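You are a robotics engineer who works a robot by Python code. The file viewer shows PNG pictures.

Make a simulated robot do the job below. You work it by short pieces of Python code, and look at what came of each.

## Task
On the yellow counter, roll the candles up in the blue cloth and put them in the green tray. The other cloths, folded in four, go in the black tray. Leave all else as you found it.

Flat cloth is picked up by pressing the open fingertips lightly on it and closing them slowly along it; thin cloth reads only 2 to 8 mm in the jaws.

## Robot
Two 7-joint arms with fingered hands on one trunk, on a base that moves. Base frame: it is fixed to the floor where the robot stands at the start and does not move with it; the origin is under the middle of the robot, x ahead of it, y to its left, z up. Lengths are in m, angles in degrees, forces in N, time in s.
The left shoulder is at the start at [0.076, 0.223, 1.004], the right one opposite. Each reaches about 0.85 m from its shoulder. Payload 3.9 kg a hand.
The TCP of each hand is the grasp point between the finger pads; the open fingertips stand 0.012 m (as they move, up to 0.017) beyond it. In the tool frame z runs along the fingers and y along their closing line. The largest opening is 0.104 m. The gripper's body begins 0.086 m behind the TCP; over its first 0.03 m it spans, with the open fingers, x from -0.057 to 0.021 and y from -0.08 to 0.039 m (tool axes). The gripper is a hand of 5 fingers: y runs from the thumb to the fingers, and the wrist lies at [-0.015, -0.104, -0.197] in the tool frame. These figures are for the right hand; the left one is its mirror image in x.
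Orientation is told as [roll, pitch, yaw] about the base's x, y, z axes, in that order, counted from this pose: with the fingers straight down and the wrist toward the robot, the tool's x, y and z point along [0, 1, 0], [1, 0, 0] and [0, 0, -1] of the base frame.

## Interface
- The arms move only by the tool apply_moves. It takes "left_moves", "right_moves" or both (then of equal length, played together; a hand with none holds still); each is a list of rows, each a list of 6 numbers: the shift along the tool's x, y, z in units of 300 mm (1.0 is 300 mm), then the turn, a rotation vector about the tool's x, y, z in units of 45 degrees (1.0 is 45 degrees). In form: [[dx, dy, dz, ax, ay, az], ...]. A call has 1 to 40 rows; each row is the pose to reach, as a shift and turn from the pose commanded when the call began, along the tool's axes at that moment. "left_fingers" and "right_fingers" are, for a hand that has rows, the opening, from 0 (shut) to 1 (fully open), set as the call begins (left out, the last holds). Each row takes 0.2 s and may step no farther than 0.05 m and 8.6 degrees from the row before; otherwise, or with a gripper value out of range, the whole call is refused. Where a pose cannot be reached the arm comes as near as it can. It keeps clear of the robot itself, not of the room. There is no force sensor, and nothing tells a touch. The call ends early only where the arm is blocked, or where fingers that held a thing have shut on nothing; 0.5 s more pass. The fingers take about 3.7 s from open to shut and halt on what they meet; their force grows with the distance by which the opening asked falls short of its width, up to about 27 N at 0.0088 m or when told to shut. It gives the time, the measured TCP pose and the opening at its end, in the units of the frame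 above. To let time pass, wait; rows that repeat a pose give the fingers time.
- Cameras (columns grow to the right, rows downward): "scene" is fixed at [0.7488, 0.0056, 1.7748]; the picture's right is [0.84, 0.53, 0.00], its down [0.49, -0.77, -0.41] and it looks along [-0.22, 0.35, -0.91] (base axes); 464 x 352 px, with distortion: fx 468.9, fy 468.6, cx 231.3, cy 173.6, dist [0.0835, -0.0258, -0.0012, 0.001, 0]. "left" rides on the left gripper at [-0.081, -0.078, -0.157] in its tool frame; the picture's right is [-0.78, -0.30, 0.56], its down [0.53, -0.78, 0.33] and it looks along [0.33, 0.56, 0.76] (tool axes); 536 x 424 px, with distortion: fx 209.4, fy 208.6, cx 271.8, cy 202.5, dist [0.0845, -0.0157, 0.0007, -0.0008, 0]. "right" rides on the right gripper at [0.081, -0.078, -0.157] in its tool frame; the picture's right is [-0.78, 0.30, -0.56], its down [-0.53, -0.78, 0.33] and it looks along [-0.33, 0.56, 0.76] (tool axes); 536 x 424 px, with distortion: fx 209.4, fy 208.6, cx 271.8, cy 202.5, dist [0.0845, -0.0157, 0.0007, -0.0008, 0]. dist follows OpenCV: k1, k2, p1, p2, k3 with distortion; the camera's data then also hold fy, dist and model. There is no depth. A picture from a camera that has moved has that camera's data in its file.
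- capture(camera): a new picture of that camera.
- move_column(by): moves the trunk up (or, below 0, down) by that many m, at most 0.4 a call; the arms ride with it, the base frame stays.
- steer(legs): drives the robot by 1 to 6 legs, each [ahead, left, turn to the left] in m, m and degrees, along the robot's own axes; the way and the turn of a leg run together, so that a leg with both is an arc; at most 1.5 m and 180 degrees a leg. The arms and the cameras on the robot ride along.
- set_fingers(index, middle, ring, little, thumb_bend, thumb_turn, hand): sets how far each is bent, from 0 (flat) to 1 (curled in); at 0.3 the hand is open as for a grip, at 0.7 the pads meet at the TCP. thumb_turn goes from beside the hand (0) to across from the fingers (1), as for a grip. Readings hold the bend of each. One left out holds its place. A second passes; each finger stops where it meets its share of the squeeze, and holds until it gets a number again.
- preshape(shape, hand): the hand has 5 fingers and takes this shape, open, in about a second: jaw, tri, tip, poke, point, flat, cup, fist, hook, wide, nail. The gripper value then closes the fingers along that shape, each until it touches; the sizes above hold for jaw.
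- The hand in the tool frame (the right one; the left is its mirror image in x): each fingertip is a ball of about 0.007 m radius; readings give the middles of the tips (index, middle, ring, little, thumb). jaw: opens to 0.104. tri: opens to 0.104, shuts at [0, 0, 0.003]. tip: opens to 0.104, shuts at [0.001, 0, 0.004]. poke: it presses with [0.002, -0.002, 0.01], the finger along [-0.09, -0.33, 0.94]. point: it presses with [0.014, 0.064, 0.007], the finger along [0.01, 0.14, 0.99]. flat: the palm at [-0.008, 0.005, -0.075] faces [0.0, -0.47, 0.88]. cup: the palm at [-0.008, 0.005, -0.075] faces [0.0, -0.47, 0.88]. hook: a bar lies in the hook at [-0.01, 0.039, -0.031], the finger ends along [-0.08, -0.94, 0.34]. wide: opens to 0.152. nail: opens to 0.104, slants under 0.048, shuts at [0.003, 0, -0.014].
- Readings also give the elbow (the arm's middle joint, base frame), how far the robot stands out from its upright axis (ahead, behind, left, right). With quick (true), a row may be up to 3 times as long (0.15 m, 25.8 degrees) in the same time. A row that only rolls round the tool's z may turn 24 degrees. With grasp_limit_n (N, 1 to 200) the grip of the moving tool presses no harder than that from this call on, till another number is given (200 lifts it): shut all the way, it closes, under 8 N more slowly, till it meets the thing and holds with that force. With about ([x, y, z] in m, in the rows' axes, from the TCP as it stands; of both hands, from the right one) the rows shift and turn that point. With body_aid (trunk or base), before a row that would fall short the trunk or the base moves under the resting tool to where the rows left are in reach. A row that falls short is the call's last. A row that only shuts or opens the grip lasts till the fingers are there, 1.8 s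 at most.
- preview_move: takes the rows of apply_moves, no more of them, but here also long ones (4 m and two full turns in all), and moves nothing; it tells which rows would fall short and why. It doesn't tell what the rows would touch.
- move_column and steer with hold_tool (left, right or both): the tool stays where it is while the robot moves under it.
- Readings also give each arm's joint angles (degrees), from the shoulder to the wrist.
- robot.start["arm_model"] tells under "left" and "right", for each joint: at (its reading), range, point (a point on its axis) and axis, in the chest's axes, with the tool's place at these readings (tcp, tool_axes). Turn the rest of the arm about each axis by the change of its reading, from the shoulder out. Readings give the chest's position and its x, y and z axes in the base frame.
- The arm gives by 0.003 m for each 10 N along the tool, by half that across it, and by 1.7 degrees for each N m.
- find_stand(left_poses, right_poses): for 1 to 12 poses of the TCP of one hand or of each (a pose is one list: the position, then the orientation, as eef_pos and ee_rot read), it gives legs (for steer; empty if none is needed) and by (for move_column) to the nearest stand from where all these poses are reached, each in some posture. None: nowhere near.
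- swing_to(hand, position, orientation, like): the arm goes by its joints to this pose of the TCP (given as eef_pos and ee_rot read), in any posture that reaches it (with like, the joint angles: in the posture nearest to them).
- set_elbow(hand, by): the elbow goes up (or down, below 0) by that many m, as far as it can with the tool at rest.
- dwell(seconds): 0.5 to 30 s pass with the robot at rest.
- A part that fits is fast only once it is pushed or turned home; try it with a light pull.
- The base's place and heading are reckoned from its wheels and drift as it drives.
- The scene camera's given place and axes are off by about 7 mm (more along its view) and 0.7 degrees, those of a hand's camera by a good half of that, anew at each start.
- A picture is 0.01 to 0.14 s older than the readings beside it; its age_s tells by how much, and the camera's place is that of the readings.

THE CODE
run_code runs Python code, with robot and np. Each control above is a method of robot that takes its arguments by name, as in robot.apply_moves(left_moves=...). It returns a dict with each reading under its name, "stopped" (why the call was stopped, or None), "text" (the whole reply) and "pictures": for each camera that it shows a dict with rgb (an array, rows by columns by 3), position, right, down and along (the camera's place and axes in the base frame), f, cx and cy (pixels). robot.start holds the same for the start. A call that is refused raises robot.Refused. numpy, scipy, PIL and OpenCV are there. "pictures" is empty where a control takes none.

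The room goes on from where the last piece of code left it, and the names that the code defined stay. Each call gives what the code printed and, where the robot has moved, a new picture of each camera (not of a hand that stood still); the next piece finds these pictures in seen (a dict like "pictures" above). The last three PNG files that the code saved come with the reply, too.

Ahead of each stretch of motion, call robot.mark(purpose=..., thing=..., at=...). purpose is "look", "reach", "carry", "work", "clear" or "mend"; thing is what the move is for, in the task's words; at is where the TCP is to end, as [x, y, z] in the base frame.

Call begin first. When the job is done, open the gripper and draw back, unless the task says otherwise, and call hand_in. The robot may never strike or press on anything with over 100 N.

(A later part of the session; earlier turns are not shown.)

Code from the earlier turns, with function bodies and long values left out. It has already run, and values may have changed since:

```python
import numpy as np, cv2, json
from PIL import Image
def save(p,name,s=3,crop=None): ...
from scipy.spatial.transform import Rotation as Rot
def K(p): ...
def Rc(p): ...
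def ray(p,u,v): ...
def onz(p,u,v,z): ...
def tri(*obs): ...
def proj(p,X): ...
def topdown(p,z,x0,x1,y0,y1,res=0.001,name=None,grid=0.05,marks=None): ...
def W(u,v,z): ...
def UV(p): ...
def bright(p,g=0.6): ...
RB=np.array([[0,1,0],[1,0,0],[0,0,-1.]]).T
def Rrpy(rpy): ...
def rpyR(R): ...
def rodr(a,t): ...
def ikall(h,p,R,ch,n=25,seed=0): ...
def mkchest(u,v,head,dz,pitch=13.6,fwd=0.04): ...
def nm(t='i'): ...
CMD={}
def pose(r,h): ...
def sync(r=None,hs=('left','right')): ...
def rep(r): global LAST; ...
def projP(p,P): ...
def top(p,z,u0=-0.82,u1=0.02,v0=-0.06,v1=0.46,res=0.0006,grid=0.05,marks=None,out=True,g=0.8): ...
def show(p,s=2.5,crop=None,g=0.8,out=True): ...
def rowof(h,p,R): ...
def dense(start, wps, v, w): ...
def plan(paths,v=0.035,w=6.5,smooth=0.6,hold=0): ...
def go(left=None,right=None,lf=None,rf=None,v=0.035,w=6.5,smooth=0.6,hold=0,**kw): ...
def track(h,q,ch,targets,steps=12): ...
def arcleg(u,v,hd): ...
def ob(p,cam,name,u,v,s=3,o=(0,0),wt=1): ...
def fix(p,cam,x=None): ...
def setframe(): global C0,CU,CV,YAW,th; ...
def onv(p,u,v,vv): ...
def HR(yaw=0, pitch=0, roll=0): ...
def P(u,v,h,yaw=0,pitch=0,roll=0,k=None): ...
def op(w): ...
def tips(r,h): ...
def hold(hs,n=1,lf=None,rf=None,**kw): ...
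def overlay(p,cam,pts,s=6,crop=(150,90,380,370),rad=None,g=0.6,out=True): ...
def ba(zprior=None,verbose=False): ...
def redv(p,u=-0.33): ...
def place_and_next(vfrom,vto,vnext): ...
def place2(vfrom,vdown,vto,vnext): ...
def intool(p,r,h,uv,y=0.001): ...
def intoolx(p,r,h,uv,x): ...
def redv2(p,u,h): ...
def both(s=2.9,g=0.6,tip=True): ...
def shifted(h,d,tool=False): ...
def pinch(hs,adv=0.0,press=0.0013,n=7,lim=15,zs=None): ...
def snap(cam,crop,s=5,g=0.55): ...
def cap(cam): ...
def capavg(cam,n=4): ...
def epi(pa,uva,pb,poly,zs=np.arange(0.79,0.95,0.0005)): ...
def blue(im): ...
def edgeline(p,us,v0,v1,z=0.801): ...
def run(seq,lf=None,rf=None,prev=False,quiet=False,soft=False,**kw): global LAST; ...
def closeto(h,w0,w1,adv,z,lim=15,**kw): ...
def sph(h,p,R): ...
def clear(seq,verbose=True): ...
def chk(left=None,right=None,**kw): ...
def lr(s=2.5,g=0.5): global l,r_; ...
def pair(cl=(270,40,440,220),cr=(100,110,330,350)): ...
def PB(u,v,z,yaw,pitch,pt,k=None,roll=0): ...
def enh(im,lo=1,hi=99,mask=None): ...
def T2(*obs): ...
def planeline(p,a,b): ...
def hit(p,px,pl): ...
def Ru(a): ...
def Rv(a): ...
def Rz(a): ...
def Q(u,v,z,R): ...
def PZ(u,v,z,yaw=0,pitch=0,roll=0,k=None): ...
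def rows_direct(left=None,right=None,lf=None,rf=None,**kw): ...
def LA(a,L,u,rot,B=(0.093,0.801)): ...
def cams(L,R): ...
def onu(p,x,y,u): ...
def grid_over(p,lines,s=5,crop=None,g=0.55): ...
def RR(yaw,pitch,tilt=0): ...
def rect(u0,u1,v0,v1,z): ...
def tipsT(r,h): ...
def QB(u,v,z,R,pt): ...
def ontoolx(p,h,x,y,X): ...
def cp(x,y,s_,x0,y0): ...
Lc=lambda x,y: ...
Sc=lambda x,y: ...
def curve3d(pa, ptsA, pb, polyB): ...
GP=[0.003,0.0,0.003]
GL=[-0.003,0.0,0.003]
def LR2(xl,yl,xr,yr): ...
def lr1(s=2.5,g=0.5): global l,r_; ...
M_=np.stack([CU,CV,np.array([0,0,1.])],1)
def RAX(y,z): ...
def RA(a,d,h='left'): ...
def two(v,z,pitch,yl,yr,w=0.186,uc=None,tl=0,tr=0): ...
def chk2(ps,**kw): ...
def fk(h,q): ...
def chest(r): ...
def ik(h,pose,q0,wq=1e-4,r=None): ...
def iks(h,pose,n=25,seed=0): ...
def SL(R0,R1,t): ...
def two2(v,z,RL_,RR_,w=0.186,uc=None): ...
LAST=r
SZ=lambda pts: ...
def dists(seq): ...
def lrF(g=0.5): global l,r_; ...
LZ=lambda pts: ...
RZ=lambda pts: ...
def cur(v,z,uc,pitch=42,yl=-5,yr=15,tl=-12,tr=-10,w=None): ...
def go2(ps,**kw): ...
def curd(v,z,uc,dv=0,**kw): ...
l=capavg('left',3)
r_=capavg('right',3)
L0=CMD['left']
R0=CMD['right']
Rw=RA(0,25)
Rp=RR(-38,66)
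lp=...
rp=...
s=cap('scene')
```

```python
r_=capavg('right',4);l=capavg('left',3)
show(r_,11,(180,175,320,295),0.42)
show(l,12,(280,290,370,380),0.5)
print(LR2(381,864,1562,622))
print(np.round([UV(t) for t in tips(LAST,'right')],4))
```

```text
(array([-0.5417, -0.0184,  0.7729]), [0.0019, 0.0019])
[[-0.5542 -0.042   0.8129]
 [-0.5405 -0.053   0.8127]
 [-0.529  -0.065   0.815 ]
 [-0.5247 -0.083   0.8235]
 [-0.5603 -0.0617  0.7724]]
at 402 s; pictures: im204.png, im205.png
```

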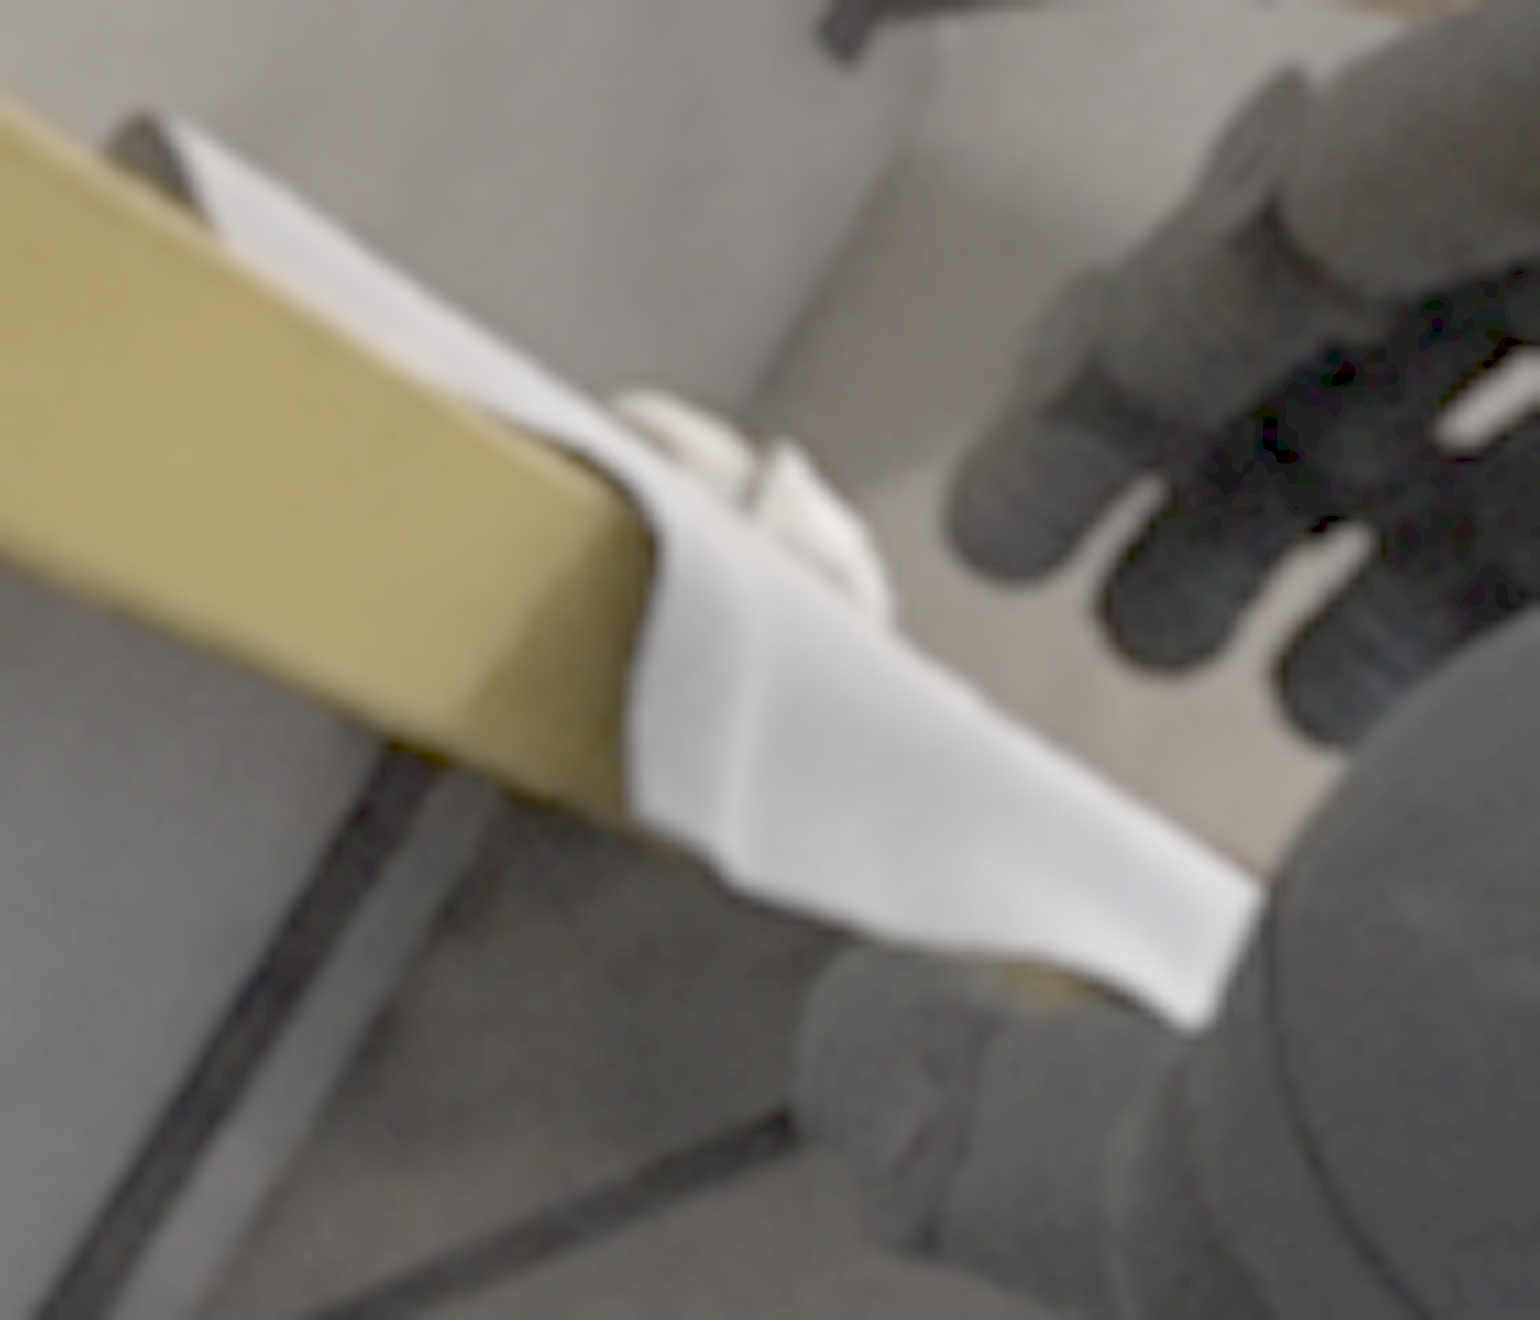

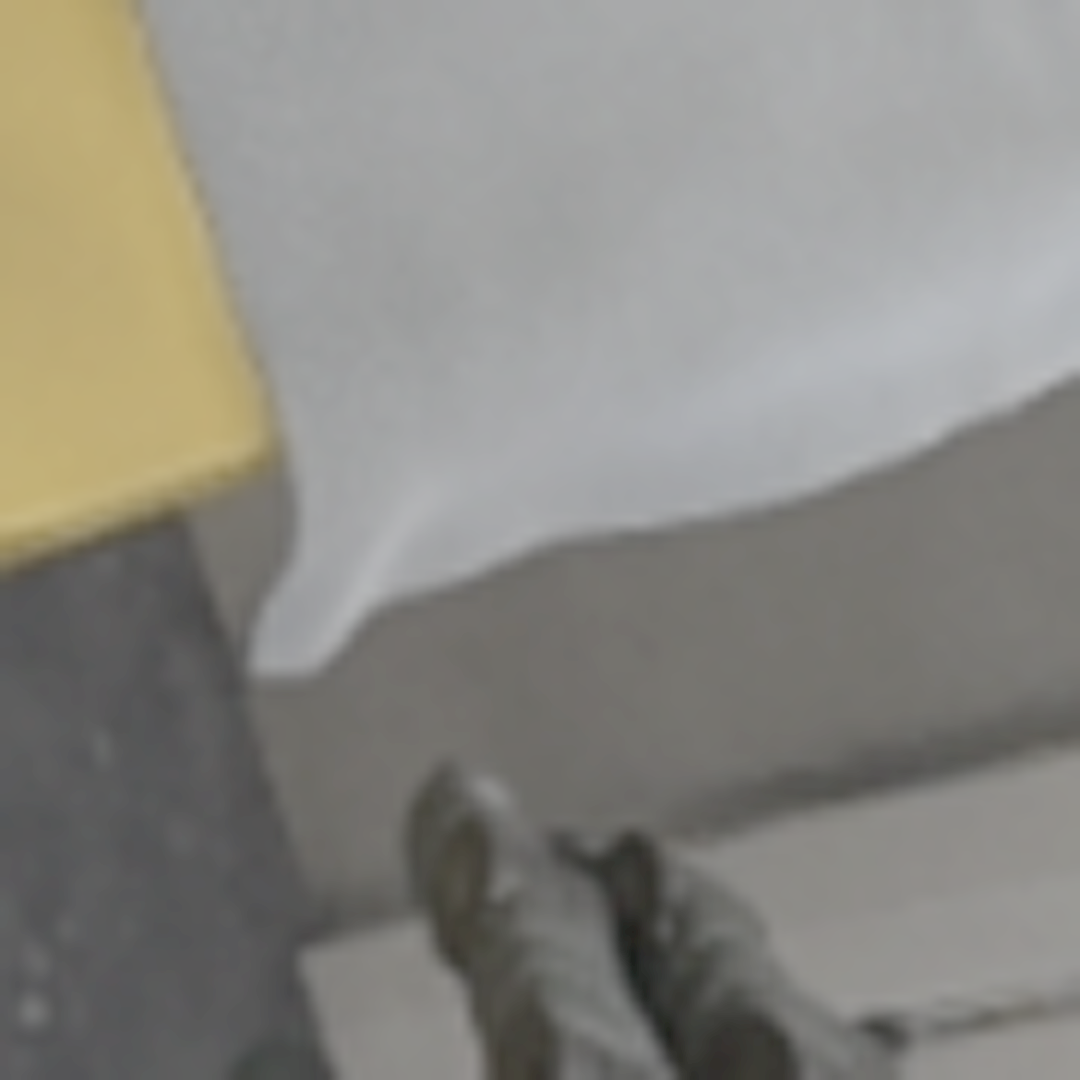

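```python
def TH(u,v,z,R,w): return QB(u,v,z,R,np.array([0,-(w/2+0.008),0.003]))
print(tipsT(LAST,'right'))
pp=[TH(-0.555,-0.052,0.762,Rp,0.045)+(0.5,),TH(-0.543,-0.032,0.760,Rp,0.045)+(0.6,),TH(-0.528,-0.0105,0.761,Rp,0.045)+(0.6,)]
chk(right=pp,v=0.02)
r=go(right=pp,v=0.02,rf=op(0.045),soft=True)
print(np.round([UV(t) for t in tips(LAST,'right')],4))
r_=cap('right');l=cap('left')
Image.fromarray(np.hstack([show(r_,8,(190,180,320,300),.42,False),show(l,10.66,(280,290,370,380),.5,False)[:960].copy() if False else cv2.resize(show(l,10,(280,290,370,380),.5,False),(960,960))])).save(nm())
```

```text
[[ 0.0085  0.0225  0.0022]
 [-0.009   0.0222  0.002 ]
 [-0.0255  0.0234 -0.0011]
 [-0.04    0.0265 -0.0151]
 [ 0.0012 -0.0223  0.001 ]]
clear {('right', 'counter'): (0.017, 6, 7)}
8 rows every row is in reach
right 
t 404.0 stopped None
  left uvz [-0.6844  0.0587  0.9788] rot [-65.3, 0.0, 101.3] w 0.0251 elb [-1.11 -0.2   1.15] q [59, 62, -89, 112, 164, 10, -22]
  right uvz [-0.5236 -0.0027  0.7908] rot [0.1, -66.1, 63.5] w 0.0428 elb [-0.42 -0.31  0.93] q [18, -2, -78, 55, 103, 106, -64]
[[-0.519   0.0134  0.8164]
 [-0.5052  0.0032  0.8166]
 [-0.4937 -0.0101  0.8179]
 [-0.4897 -0.0279  0.8254]
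 [-0.5288 -0.0103  0.7618]]
at 404 s; pictures: scene, right, i206.png
```

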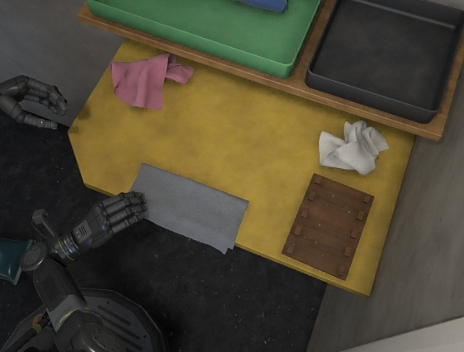

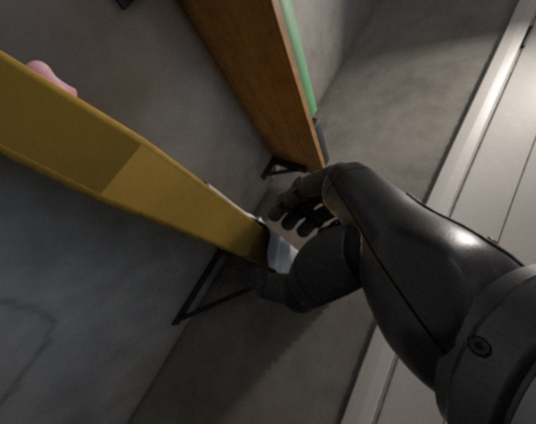

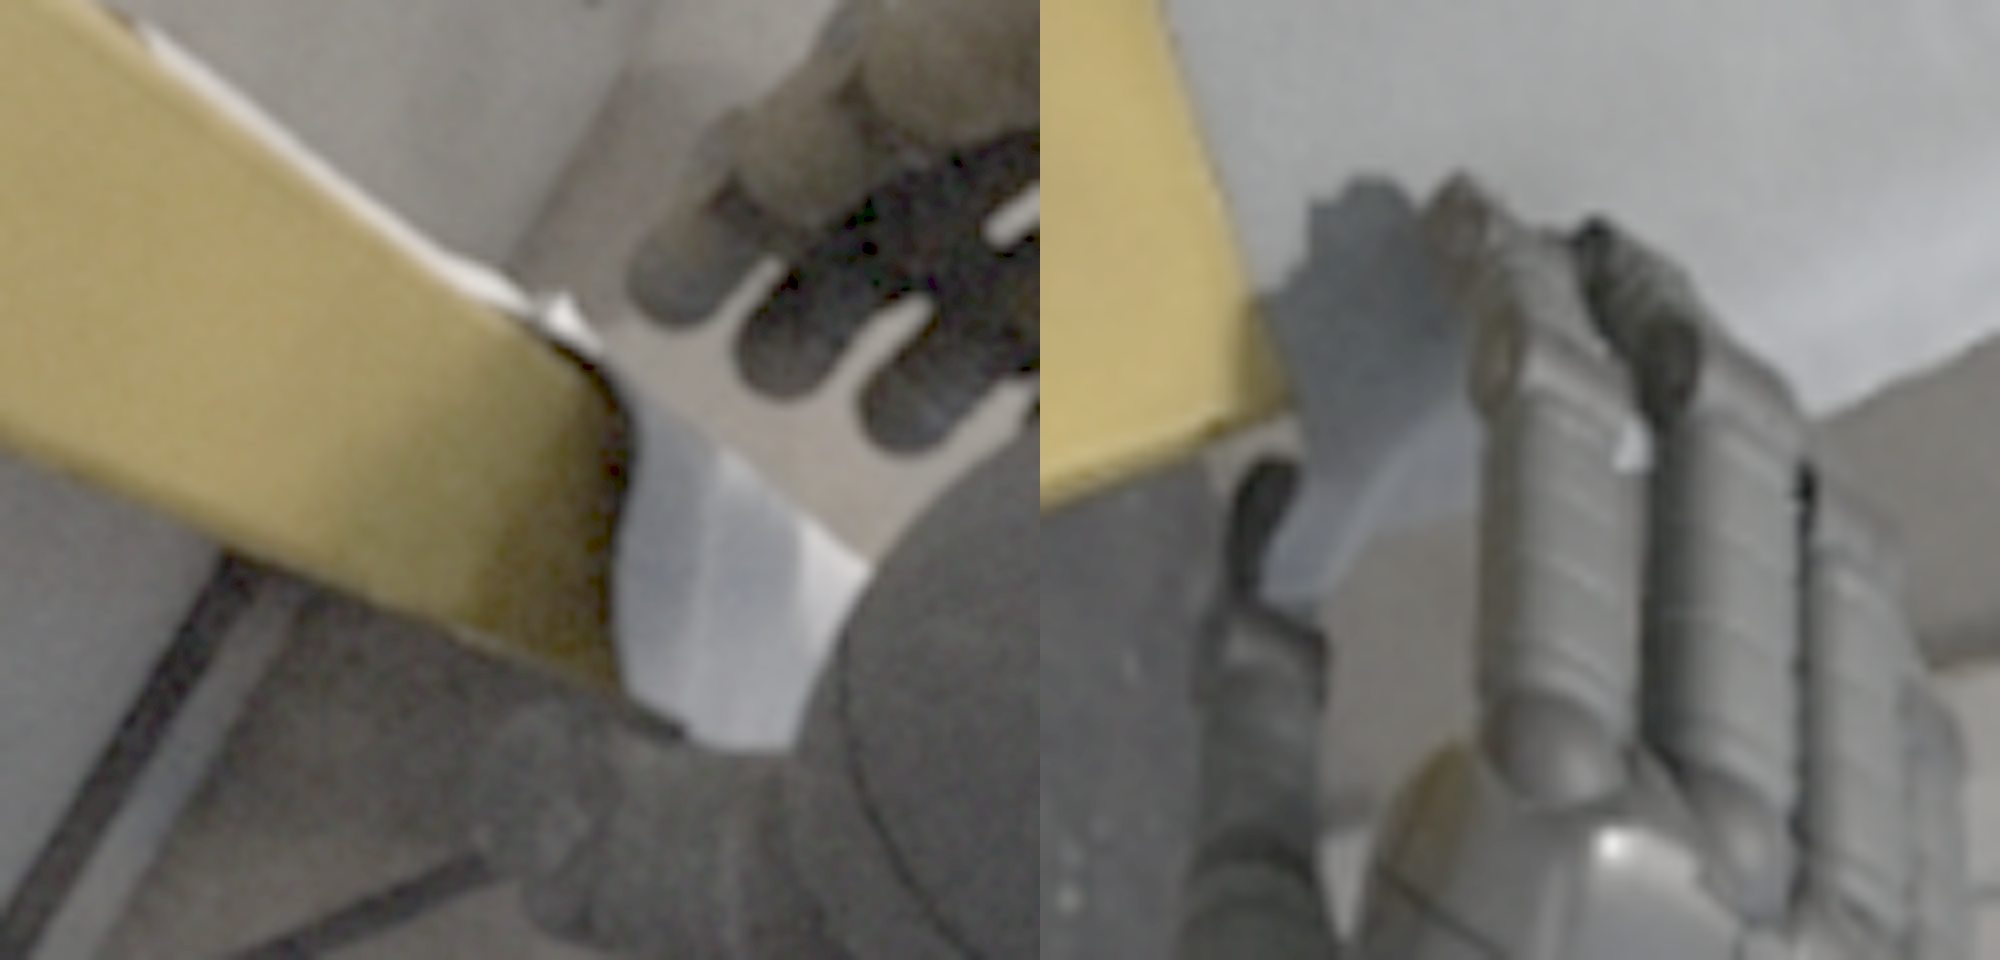

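```python
rows=[TH(-0.5275,-0.0095,0.768,Rp,0.038),TH(-0.528,-0.010,0.776,Rp,0.032),TH(-0.530,-0.013,0.784,Rp,0.026),TH(-0.531,-0.015,0.791,Rp,0.021),TH(-0.531,-0.014,0.796,Rp,0.02),TH(-0.529,-0.011,0.797,Rp,0.02)]
print([UV(x[0]).round(4).tolist() for x in rows])
r=run({'right':rows},rf=op(0.02),soft=True)
print(np.round([UV(t) for t in tips(LAST,'right')],4))
r_=capavg('right',2);l=cap('left')
Image.fromarray(np.hstack([show(r_,8,(190,180,320,300),.42,False),cv2.resize(show(l,10,(280,290,370,380),.5,False),(960,960))])).save(nm())
```

```text
[[-0.5224, -0.003, 0.7939], [-0.5237, -0.0045, 0.7991], [-0.5264, -0.0084, 0.8044], [-0.5281, -0.0112, 0.8091], [-0.5282, -0.0104, 0.8137], [-0.5262, -0.0074, 0.8147]]
t 405.6 stopped None
  left uvz [-0.6845  0.0588  0.9787] rot [-65.3, 0.0, 101.3] w 0.0251 elb [-1.11 -0.2   1.15] q [59, 62, -89, 112, 164, 10, -22]
  right uvz [-0.5286 -0.0073  0.8152] rot [0.0, -66.1, 63.5] w 0.0195 elb [-0.41 -0.33  0.93] q [14, -1, -72, 63, 95, 103, -71]
[[-0.5271  0.0047  0.8291]
 [-0.513  -0.0059  0.8296]
 [-0.5028 -0.0187  0.8314]
 [-0.496  -0.0368  0.8383]
 [-0.5309 -0.0114  0.7966]]
at 406 s; pictures: scene, right, i207.png
```

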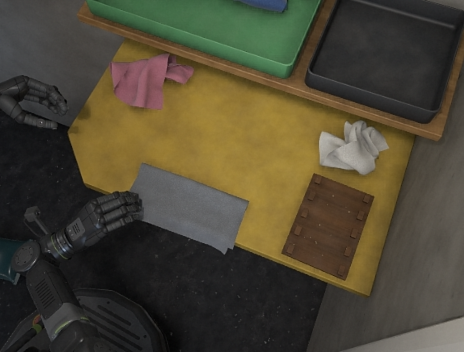

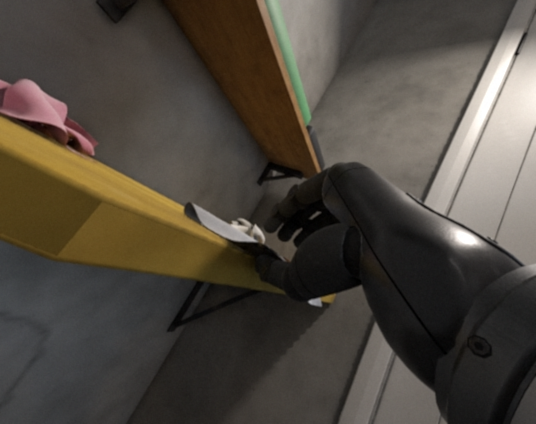

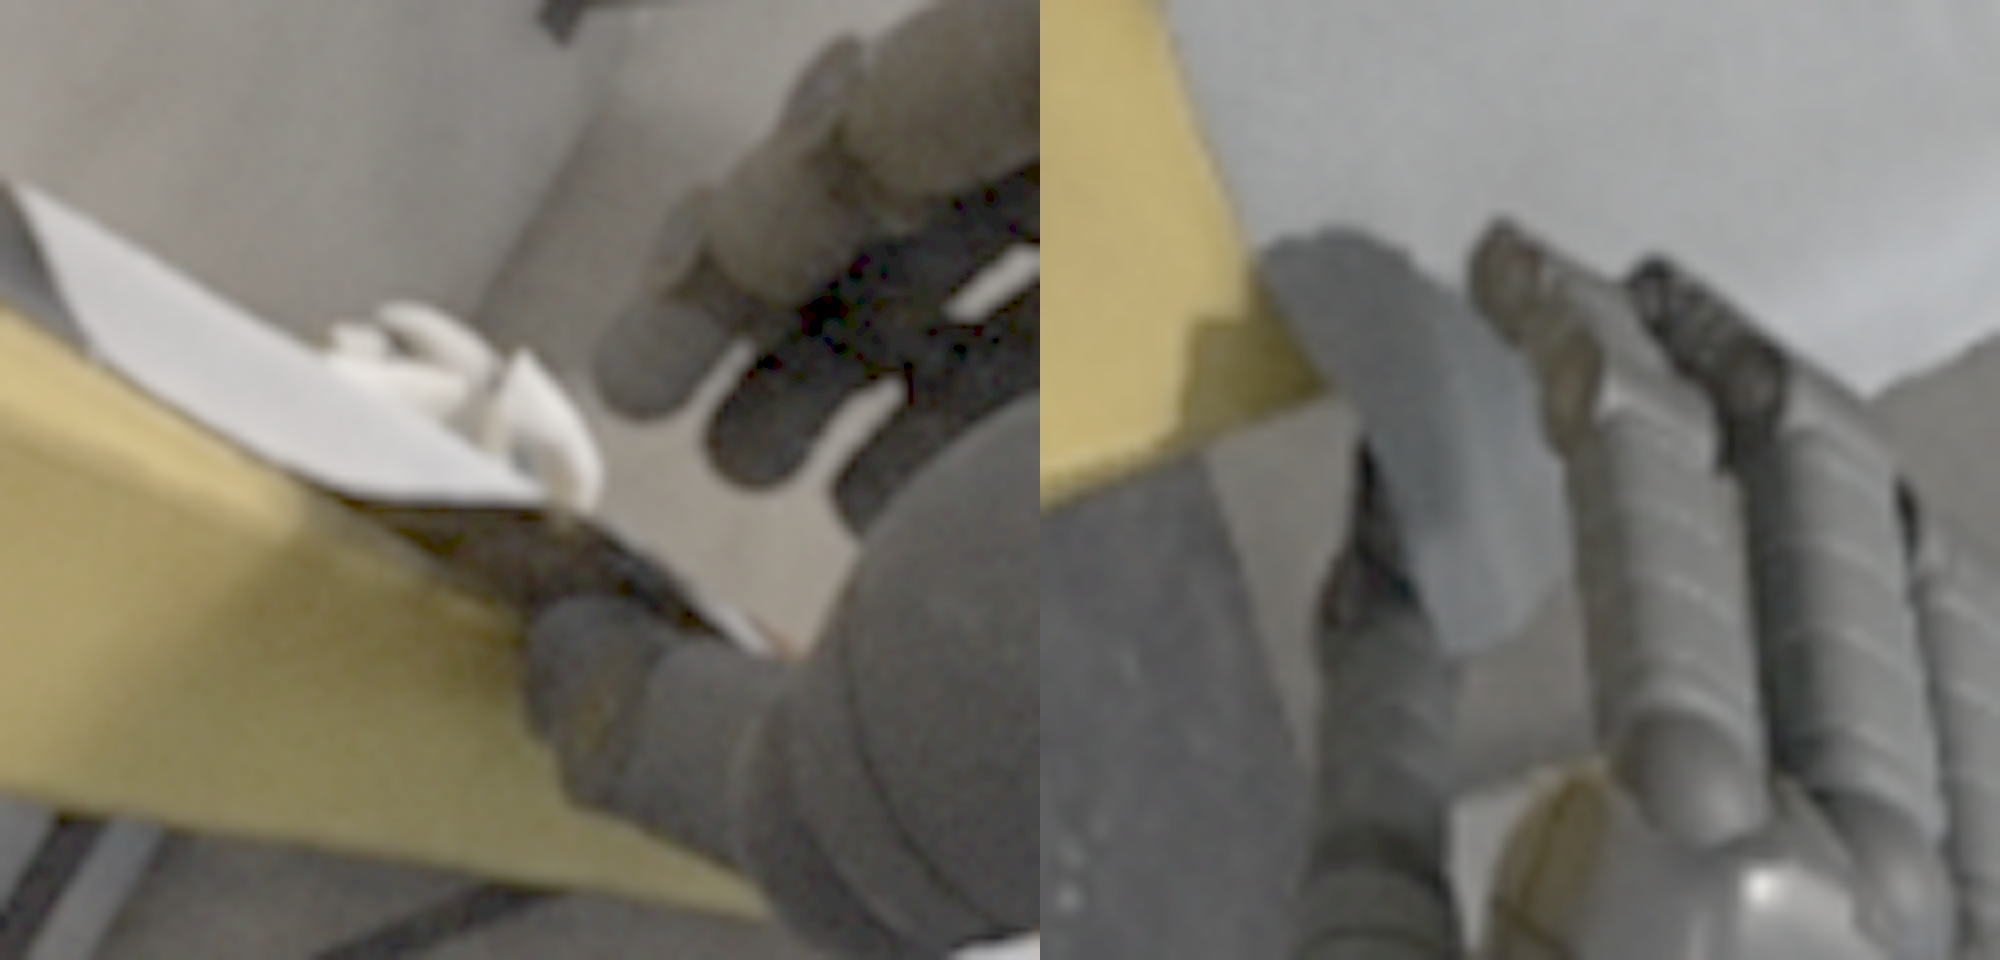

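```python
p_=QB(-0.5265,-0.007,0.812,Rp,GP)
r=run({'right':[p_]*5},rf=0.0,soft=True,grasp_limit_n=22)
r_=cap('right');show(r_,8,(190,180,320,300),.42)
lift=[QB(-0.522,0.0,0.86,RR(-38,58),GP)+(0.7,),QB(-0.48,0.02,0.98,RR(-25,45),GP),QB(-0.44,0.04,1.07,RR(-5,40),GP),QB(-0.41,0.05,1.10,RR(18,40),GP)]
chk(right=lift,v=0.03,w=7)
q=LAST['right_joint angles']
for p_ in plan({'right':lift},0.03,7)['right'][::2]:
    q,e_,el=ik('right',p_,q);print(q.round(),round(e_,4),el.round(2))
```

```text
t 407.3 stopped None
  left uvz [-0.6845  0.0587  0.9788] rot [-65.2, 0.0, 101.3] w 0.0251 elb [-1.11 -0.2   1.15] q [59, 62, -89, 112, 164, 10, -22]
  right uvz [-0.5275 -0.0106  0.8136] rot [0.0, -66.1, 63.5] w 0.0 elb [-0.41 -0.33  0.93] q [14, 0, -72, 64, 95, 103, -71]
clear {('right', 'counter'): (0.033, 0, 9)}
16 rows right hand would fall short: row 12, 13, 14, 15, 16 (row 12: joint 5 at its end (1 is at the shoulder); short by 0.017 m and 6.0 degrees; another posture of the arm reaches the last pose; with body_aid the robot looks for a place from which the rows are in reach)
right 
[ 14.   1. -71.  68.  96. 102. -74.] 0.0 [-0.41 -0.34  0.93]
[ 14.   5. -69.  84. 101.  99. -86.] 0.0 [-0.38 -0.34  0.93]
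[ 16.  12. -67. 103. 110.  95. -98.] 0.0 [-0.34 -0.33  0.93]
[  19.   18.  -62.  118.  123.   93. -109.] 0.0 [-0.3  -0.32  0.95]
[  24.   27.  -55.  130.  142.   88. -117.] 0.0 [-0.26 -0.3   0.97]
[  19.   26.  -33.  137.  164.   76. -138.] 0.0006 [-0.26 -0.32  0.96]
[ 122.   50. -147.  136.  164.   62.  -54.] 0.0103 [-0.14 -0.25  1.34]
[ 127.   58. -147.  132.  163.   41.  -59.] 0.0 [-0.11 -0.29  1.34]
at 407 s; pictures: scene, right, im208.png
```

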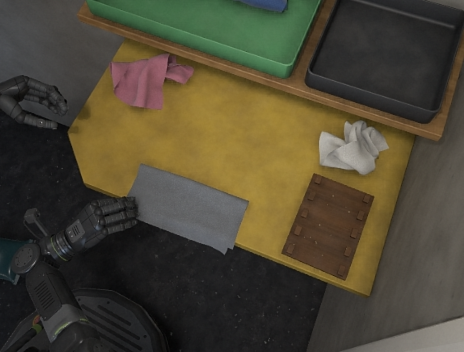

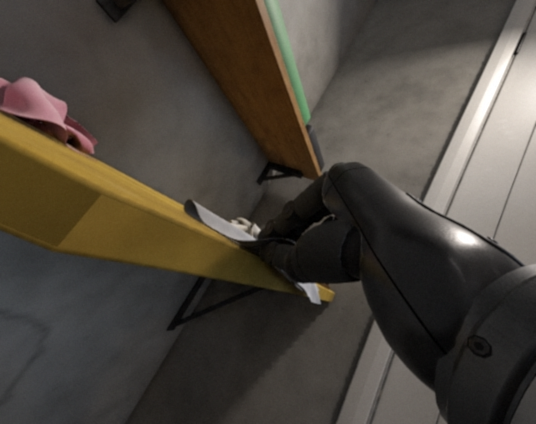

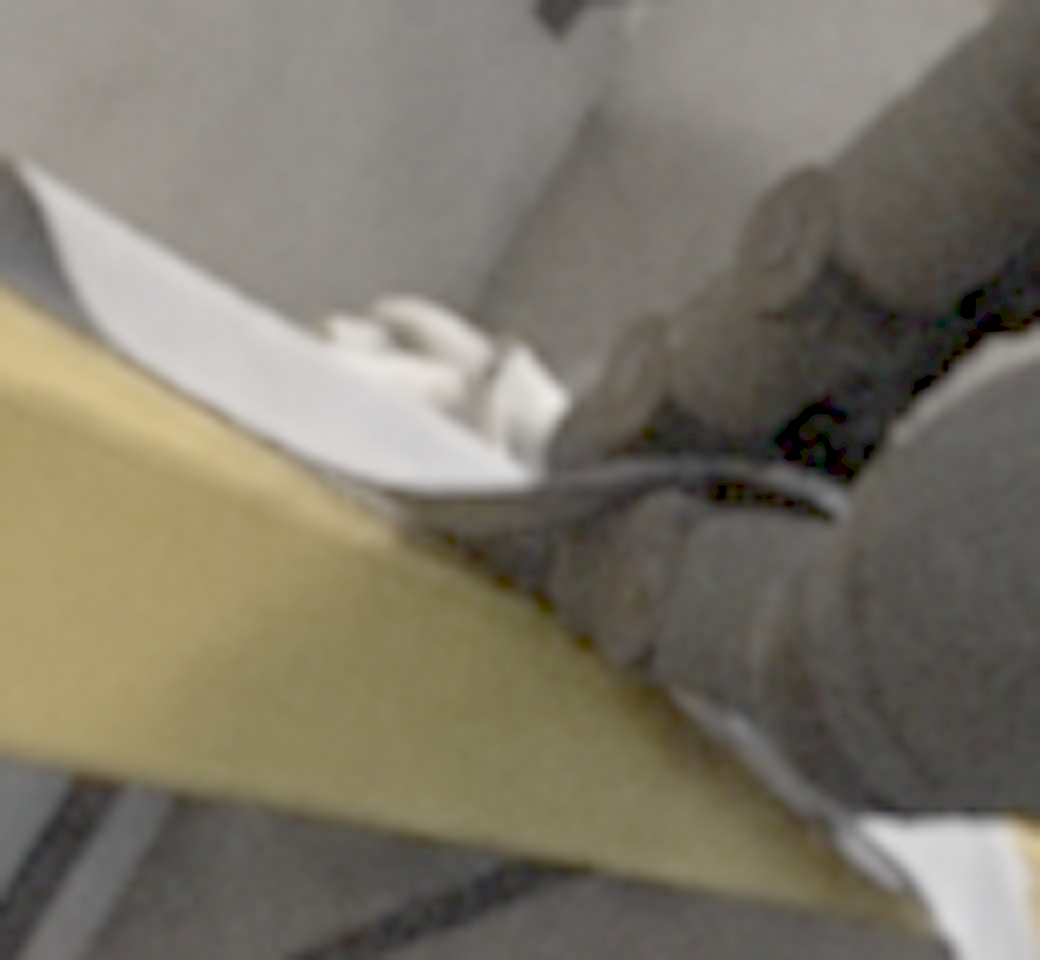

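```python
cands={
'A':[QB(-0.515,0.0,0.86,RR(-25,64),GP),QB(-0.46,0.015,0.93,RR(8,62),GP),QB(-0.42,0.03,1.0,RR(22,55),GP),QB(-0.41,0.05,1.10,RR(20,42),GP)],
'B':[QB(-0.515,0.0,0.87,RR(-30,68),GP),QB(-0.47,0.02,0.96,RR(-5,75),GP),QB(-0.43,0.04,1.03,RR(20,70),GP),QB(-0.41,0.05,1.10,RR(20,45),GP)],
'C':[QB(-0.515,0.0,0.87,RR(-33,66),GP),QB(-0.46,0.02,0.97,RR(-15,66),GP),QB(-0.42,0.04,1.04,RR(10,64),GP),QB(-0.41,0.05,1.10,RR(20,50),GP)]}
for k,pp in cands.items():
    print(k);chk(right=pp,v=0.03,w=7)
    q=LAST['right_joint angles']
    for p_ in plan({'right':pp},0.03,7)['right'][1::2]:
        q,e_,el=ik('right',p_,q);print(q.round(),round(e_,4),el.round(2))
```

```text
A
clear {('right', 'counter'): (0.034, 0, 9)}
15 rows every row is in reach
right 
[ 15.  11. -74.  83.  97.  95. -77.] 0.0 [-0.35 -0.34  0.93]
[ 17.  26. -76.  99. 101.  83. -78.] 0.0 [-0.27 -0.34  0.95]
[ 22.  40. -78. 110. 104.  70. -72.] 0.0 [-0.2  -0.34  1.  ]
[ 28.  54. -77. 118. 108.  54. -64.] 0.0 [-0.14 -0.35  1.06]
[ 37.  66. -74. 123. 119.  37. -61.] 0.0 [-0.1  -0.36  1.12]
[ 55.  71. -79. 129. 153.  33. -81.] 0.0001 [-0.09 -0.35  1.17]
[ 114.   66. -132.  131.  164.   37.  -70.] 0.0003 [-0.1  -0.31  1.29]
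B
clear {('right', 'counter'): (0.034, 0, 9)}
15 rows every row is in reach
right 
[ 15.   8. -74.  78.  94.  99. -77.] 0.0 [-0.37 -0.34  0.93]
[ 18.  21. -76.  95.  94.  90. -78.] 0.0 [-0.29 -0.33  0.95]
[ 22.  35. -78. 107.  95.  79. -72.] 0.0 [-0.22 -0.33  0.99]
[ 29.  50. -77. 115.  99.  64. -62.] 0.0 [-0.16 -0.33  1.04]
[ 36.  61. -75. 120. 102.  48. -51.] 0.0 [-0.11 -0.34  1.1 ]
[ 52.  69. -78. 129. 137.  37. -70.] 0.0001 [-0.09 -0.34  1.16]
[  92.   71. -109.  131.  164.   36.  -78.] 0.0002 [-0.09 -0.33  1.24]
C
clear {('right', 'counter'): (0.034, 0, 9)}
14 rows every row is in reach
right 
[ 15.   7. -73.  78.  95. 100. -79.] 0.0 [-0.37 -0.34  0.93]
[ 17.  18. -73.  97.  98.  93. -85.] 0.0 [-0.31 -0.33  0.94]
[ 20.  31. -72. 112. 105.  84. -87.] 0.0 [-0.24 -0.33  0.97]
[ 24.  45. -70. 122. 113.  70. -82.] 0.0 [-0.17 -0.34  1.02]
[ 31.  59. -67. 127. 122.  52. -73.] 0.0 [-0.12 -0.35  1.09]
[ 47.  69. -68. 131. 150.  37. -82.] 0.0 [-0.09 -0.35  1.16]
at 407 s; pictures: scene
```

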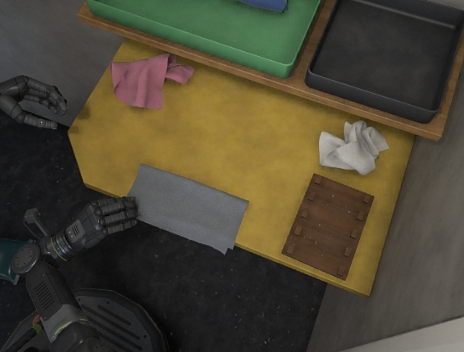

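```python
seq=plan({'right':cands['A']},0.03,7)
pv=robot.preview_move(right_moves=[rowof('right',*x) for x in seq['right']]);print(pv['text']);print(pv.keys())
```

```text
every row is in reach
right fingertips at the last pose, as now bent (base frame): [[0.452, 0.265, 1.102], [0.468, 0.275, 1.102], [0.485, 0.279, 1.103], [0.502, 0.281, 1.114], [0.463, 0.262, 1.096]]
dict_keys(['stopped', 'text', 'every row is in reach', 'right fingertips at the last pose, as now bent (base frame)', 'pictures'])
at 407 s; pictures: scene
```

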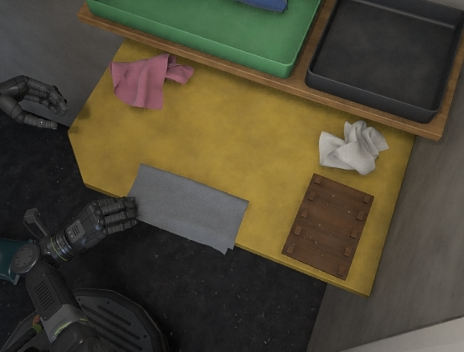

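```python
def ypr(R):
    y=M_.T@R[:,1];z=M_.T@R[:,2];x=M_.T@R[:,0];return x.round(2),y.round(2),z.round(2)
def simswing(h,q0,q1,n=11):
    cpos,cR=chest(LAST);out=[]
    for t in np.linspace(0,1,n):
        q=np.array(q0)*(1-t)+np.array(q1)*t;p,R,pts=fk(h,q);P_=cpos+cR@p;out.append((P_,cR@R))
        print(round(t,1),UV(P_).round(3),'y',ypr(cR@R)[1],'z',ypr(cR@R)[2],'elb',UV(cpos+cR@pts[3]).round(2))
    clear({h:out});return out
fin=QB(-0.41,0.05,1.10,RR(20,40),GP)
q1,e_,el=ik('right',fin,[10,25,0,128,45,-65,0]);print(q1.round(),e_,el)
st=QB(-0.522,0.002,0.865,RR(-38,60),GP)
q0,e_,el=ik('right',st,LAST['right_joint angles']);print(q0.round())
simswing('right',q0,q1);
```

```text
[ 16.  23.  -1. 131.  38. -65.   0.] 6.612002258348729e-06 [-0.2626 -0.3318  0.9593]
[ 15.   4. -70.  82. 100. 100. -85.]
0.0 [-0.521 -0.002  0.866] y [0.31 0.39 0.87] z [ 0.53  0.68 -0.5 ] elb [-0.39 -0.33  0.93]
0.1 [-0.538  0.049  0.919] y [0.33 0.3  0.9 ] z [ 0.32  0.86 -0.4 ] elb [-0.37 -0.33  0.93]
0.2 [-0.552  0.083  0.978] y [0.33 0.22 0.92] z [ 0.1   0.96 -0.27] elb [-0.36 -0.33  0.93]
0.3 [-0.563  0.1    1.036] y [0.29 0.17 0.94] z [-0.11  0.98 -0.14] elb [-0.35 -0.33  0.93]
0.4 [-0.571  0.104  1.083] y [0.23 0.14 0.96] z [-0.3   0.95 -0.07] elb [-0.34 -0.33  0.93]
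0.5 [-0.574  0.099  1.115] y [0.12 0.15 0.98] z [-0.45  0.89 -0.08] elb [-0.32 -0.33  0.94]
0.6 [-0.568  0.091  1.131] y [-0.02  0.18  0.98] z [-0.54  0.83 -0.16] elb [-0.31 -0.33  0.94]
0.7 [-0.549  0.084  1.132] y [-0.16  0.26  0.95] z [-0.55  0.77 -0.31] elb [-0.3  -0.33  0.95]
0.8 [-0.516  0.076  1.124] y [-0.27  0.39  0.88] z [-0.5   0.73 -0.47] elb [-0.29 -0.33  0.95]
0.9 [-0.467  0.067  1.112] y [-0.32  0.55  0.77] z [-0.37  0.68 -0.63] elb [-0.27 -0.33  0.95]
1.0 [-0.407  0.049  1.102] y [-0.26  0.72  0.64] z [-0.22  0.6  -0.77] elb [-0.26 -0.33  0.96]
clear {}
at 407 s; pictures: none, as the robot has not moved
```

```python
def eerot(R):
    return list(map(float,Rot.from_matrix(R@RB.T).as_euler('xyz',degrees=True)))
print(eerot(CMD['right'][1]),LAST['right_ee_rot'])
robot.mark(purpose='work',thing='grey cloth',at=list(map(float,fin[0])))
r=go(right=[st],v=0.025,soft=True)
assert np.abs(np.array(eerot(CMD['right'][1]))-np.array(r['right_ee_rot'])).max()<2
r=robot.swing_to(hand='right',position=list(map(float,fin[0])),orientation=eerot(fin[1]),like=list(map(float,q1)));rep(r);sync(r,('right',));LAST=r
lrF(); s=cap('scene'); show(s,5,(20,40,260,260),0.6)
```

```text
[-6.3611093629270335e-15, -65.99999999999999, 63.462844064298444] [0.0, -66.1, 63.5]
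t 408.6 stopped None
  left uvz [-0.6844  0.0588  0.9787] rot [-65.3, 0.0, 101.3] w 0.0251 elb [-1.11 -0.2   1.15] q [59, 62, -89, 112, 164, 10, -22]
  right uvz [-0.5233 -0.0017  0.8674] rot [-0.1, -60.3, 63.7] w 0.0 elb [-0.39 -0.33  0.93] q [15, 4, -70, 83, 99, 100, -85]
Traceback (most recent call last):
  File "code190", line 7, in <module>
    r=robot.swing_to(hand='right',position=list(map(float,fin[0])),orientation=eerot(fin[1]),like=list(map(float,q1)));rep(r);sync(r,('right',));LAST=r
Refused: it found no way there; nothing moved
at 409 s; pictures: scene, right
```

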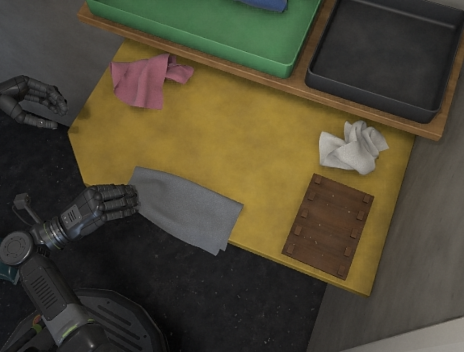

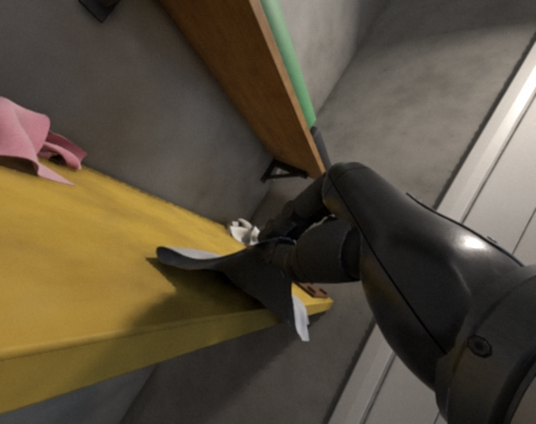

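```python
lift=[QB(-0.52,0.04,0.92,RR(-20,66),GP),QB(-0.51,0.07,1.0,RR(0,75),GP),QB(-0.50,0.08,1.09,RR(22,82),GP)]
chk(right=lift,v=0.03,w=7)
q=LAST['right_joint angles']
for p_ in plan({'right':lift},0.03,7)['right'][1::2]:
    q,e_,el=ik('right',p_,q);print(q.round(),round(e_,4),el.round(2))
r=go(right=lift,v=0.03,w=7,soft=True)
lrF(); s=cap('scene'); show(s,5,(20,40,260,260),0.6)
```

```text
clear {}
12 rows every row is in reach
right 
[ 17.  10. -71.  89. 100.  94. -86.] 0.0 [-0.35 -0.33  0.93]
[ 21.  19. -73.  98. 101.  83. -84.] 0.0 [-0.3  -0.31  0.95]
[ 27.  29. -74. 105. 101.  73. -78.] 0.0 [-0.25 -0.3   0.98]
[ 33.  38. -74. 110. 100.  62. -68.] 0.0 [-0.2  -0.29  1.02]
[ 39.  45. -74. 112.  96.  52. -54.] 0.0 [-0.17 -0.29  1.06]
t 412.0 stopped None
  left uvz [-0.6838  0.0591  0.9788] rot [-65.2, 0.0, 101.3] w 0.0251 elb [-1.11 -0.2   1.15] q [59, 62, -89, 112, 164, 9, -22]
  right uvz [-0.4981  0.0781  1.0917] rot [0.7, -82.1, 122.9] w 0.0 elb [-0.16 -0.28  1.06] q [40, 47, -73, 113, 94, 50, -50]
at 415 s; pictures: scene, right, i209.png, im210.png
```

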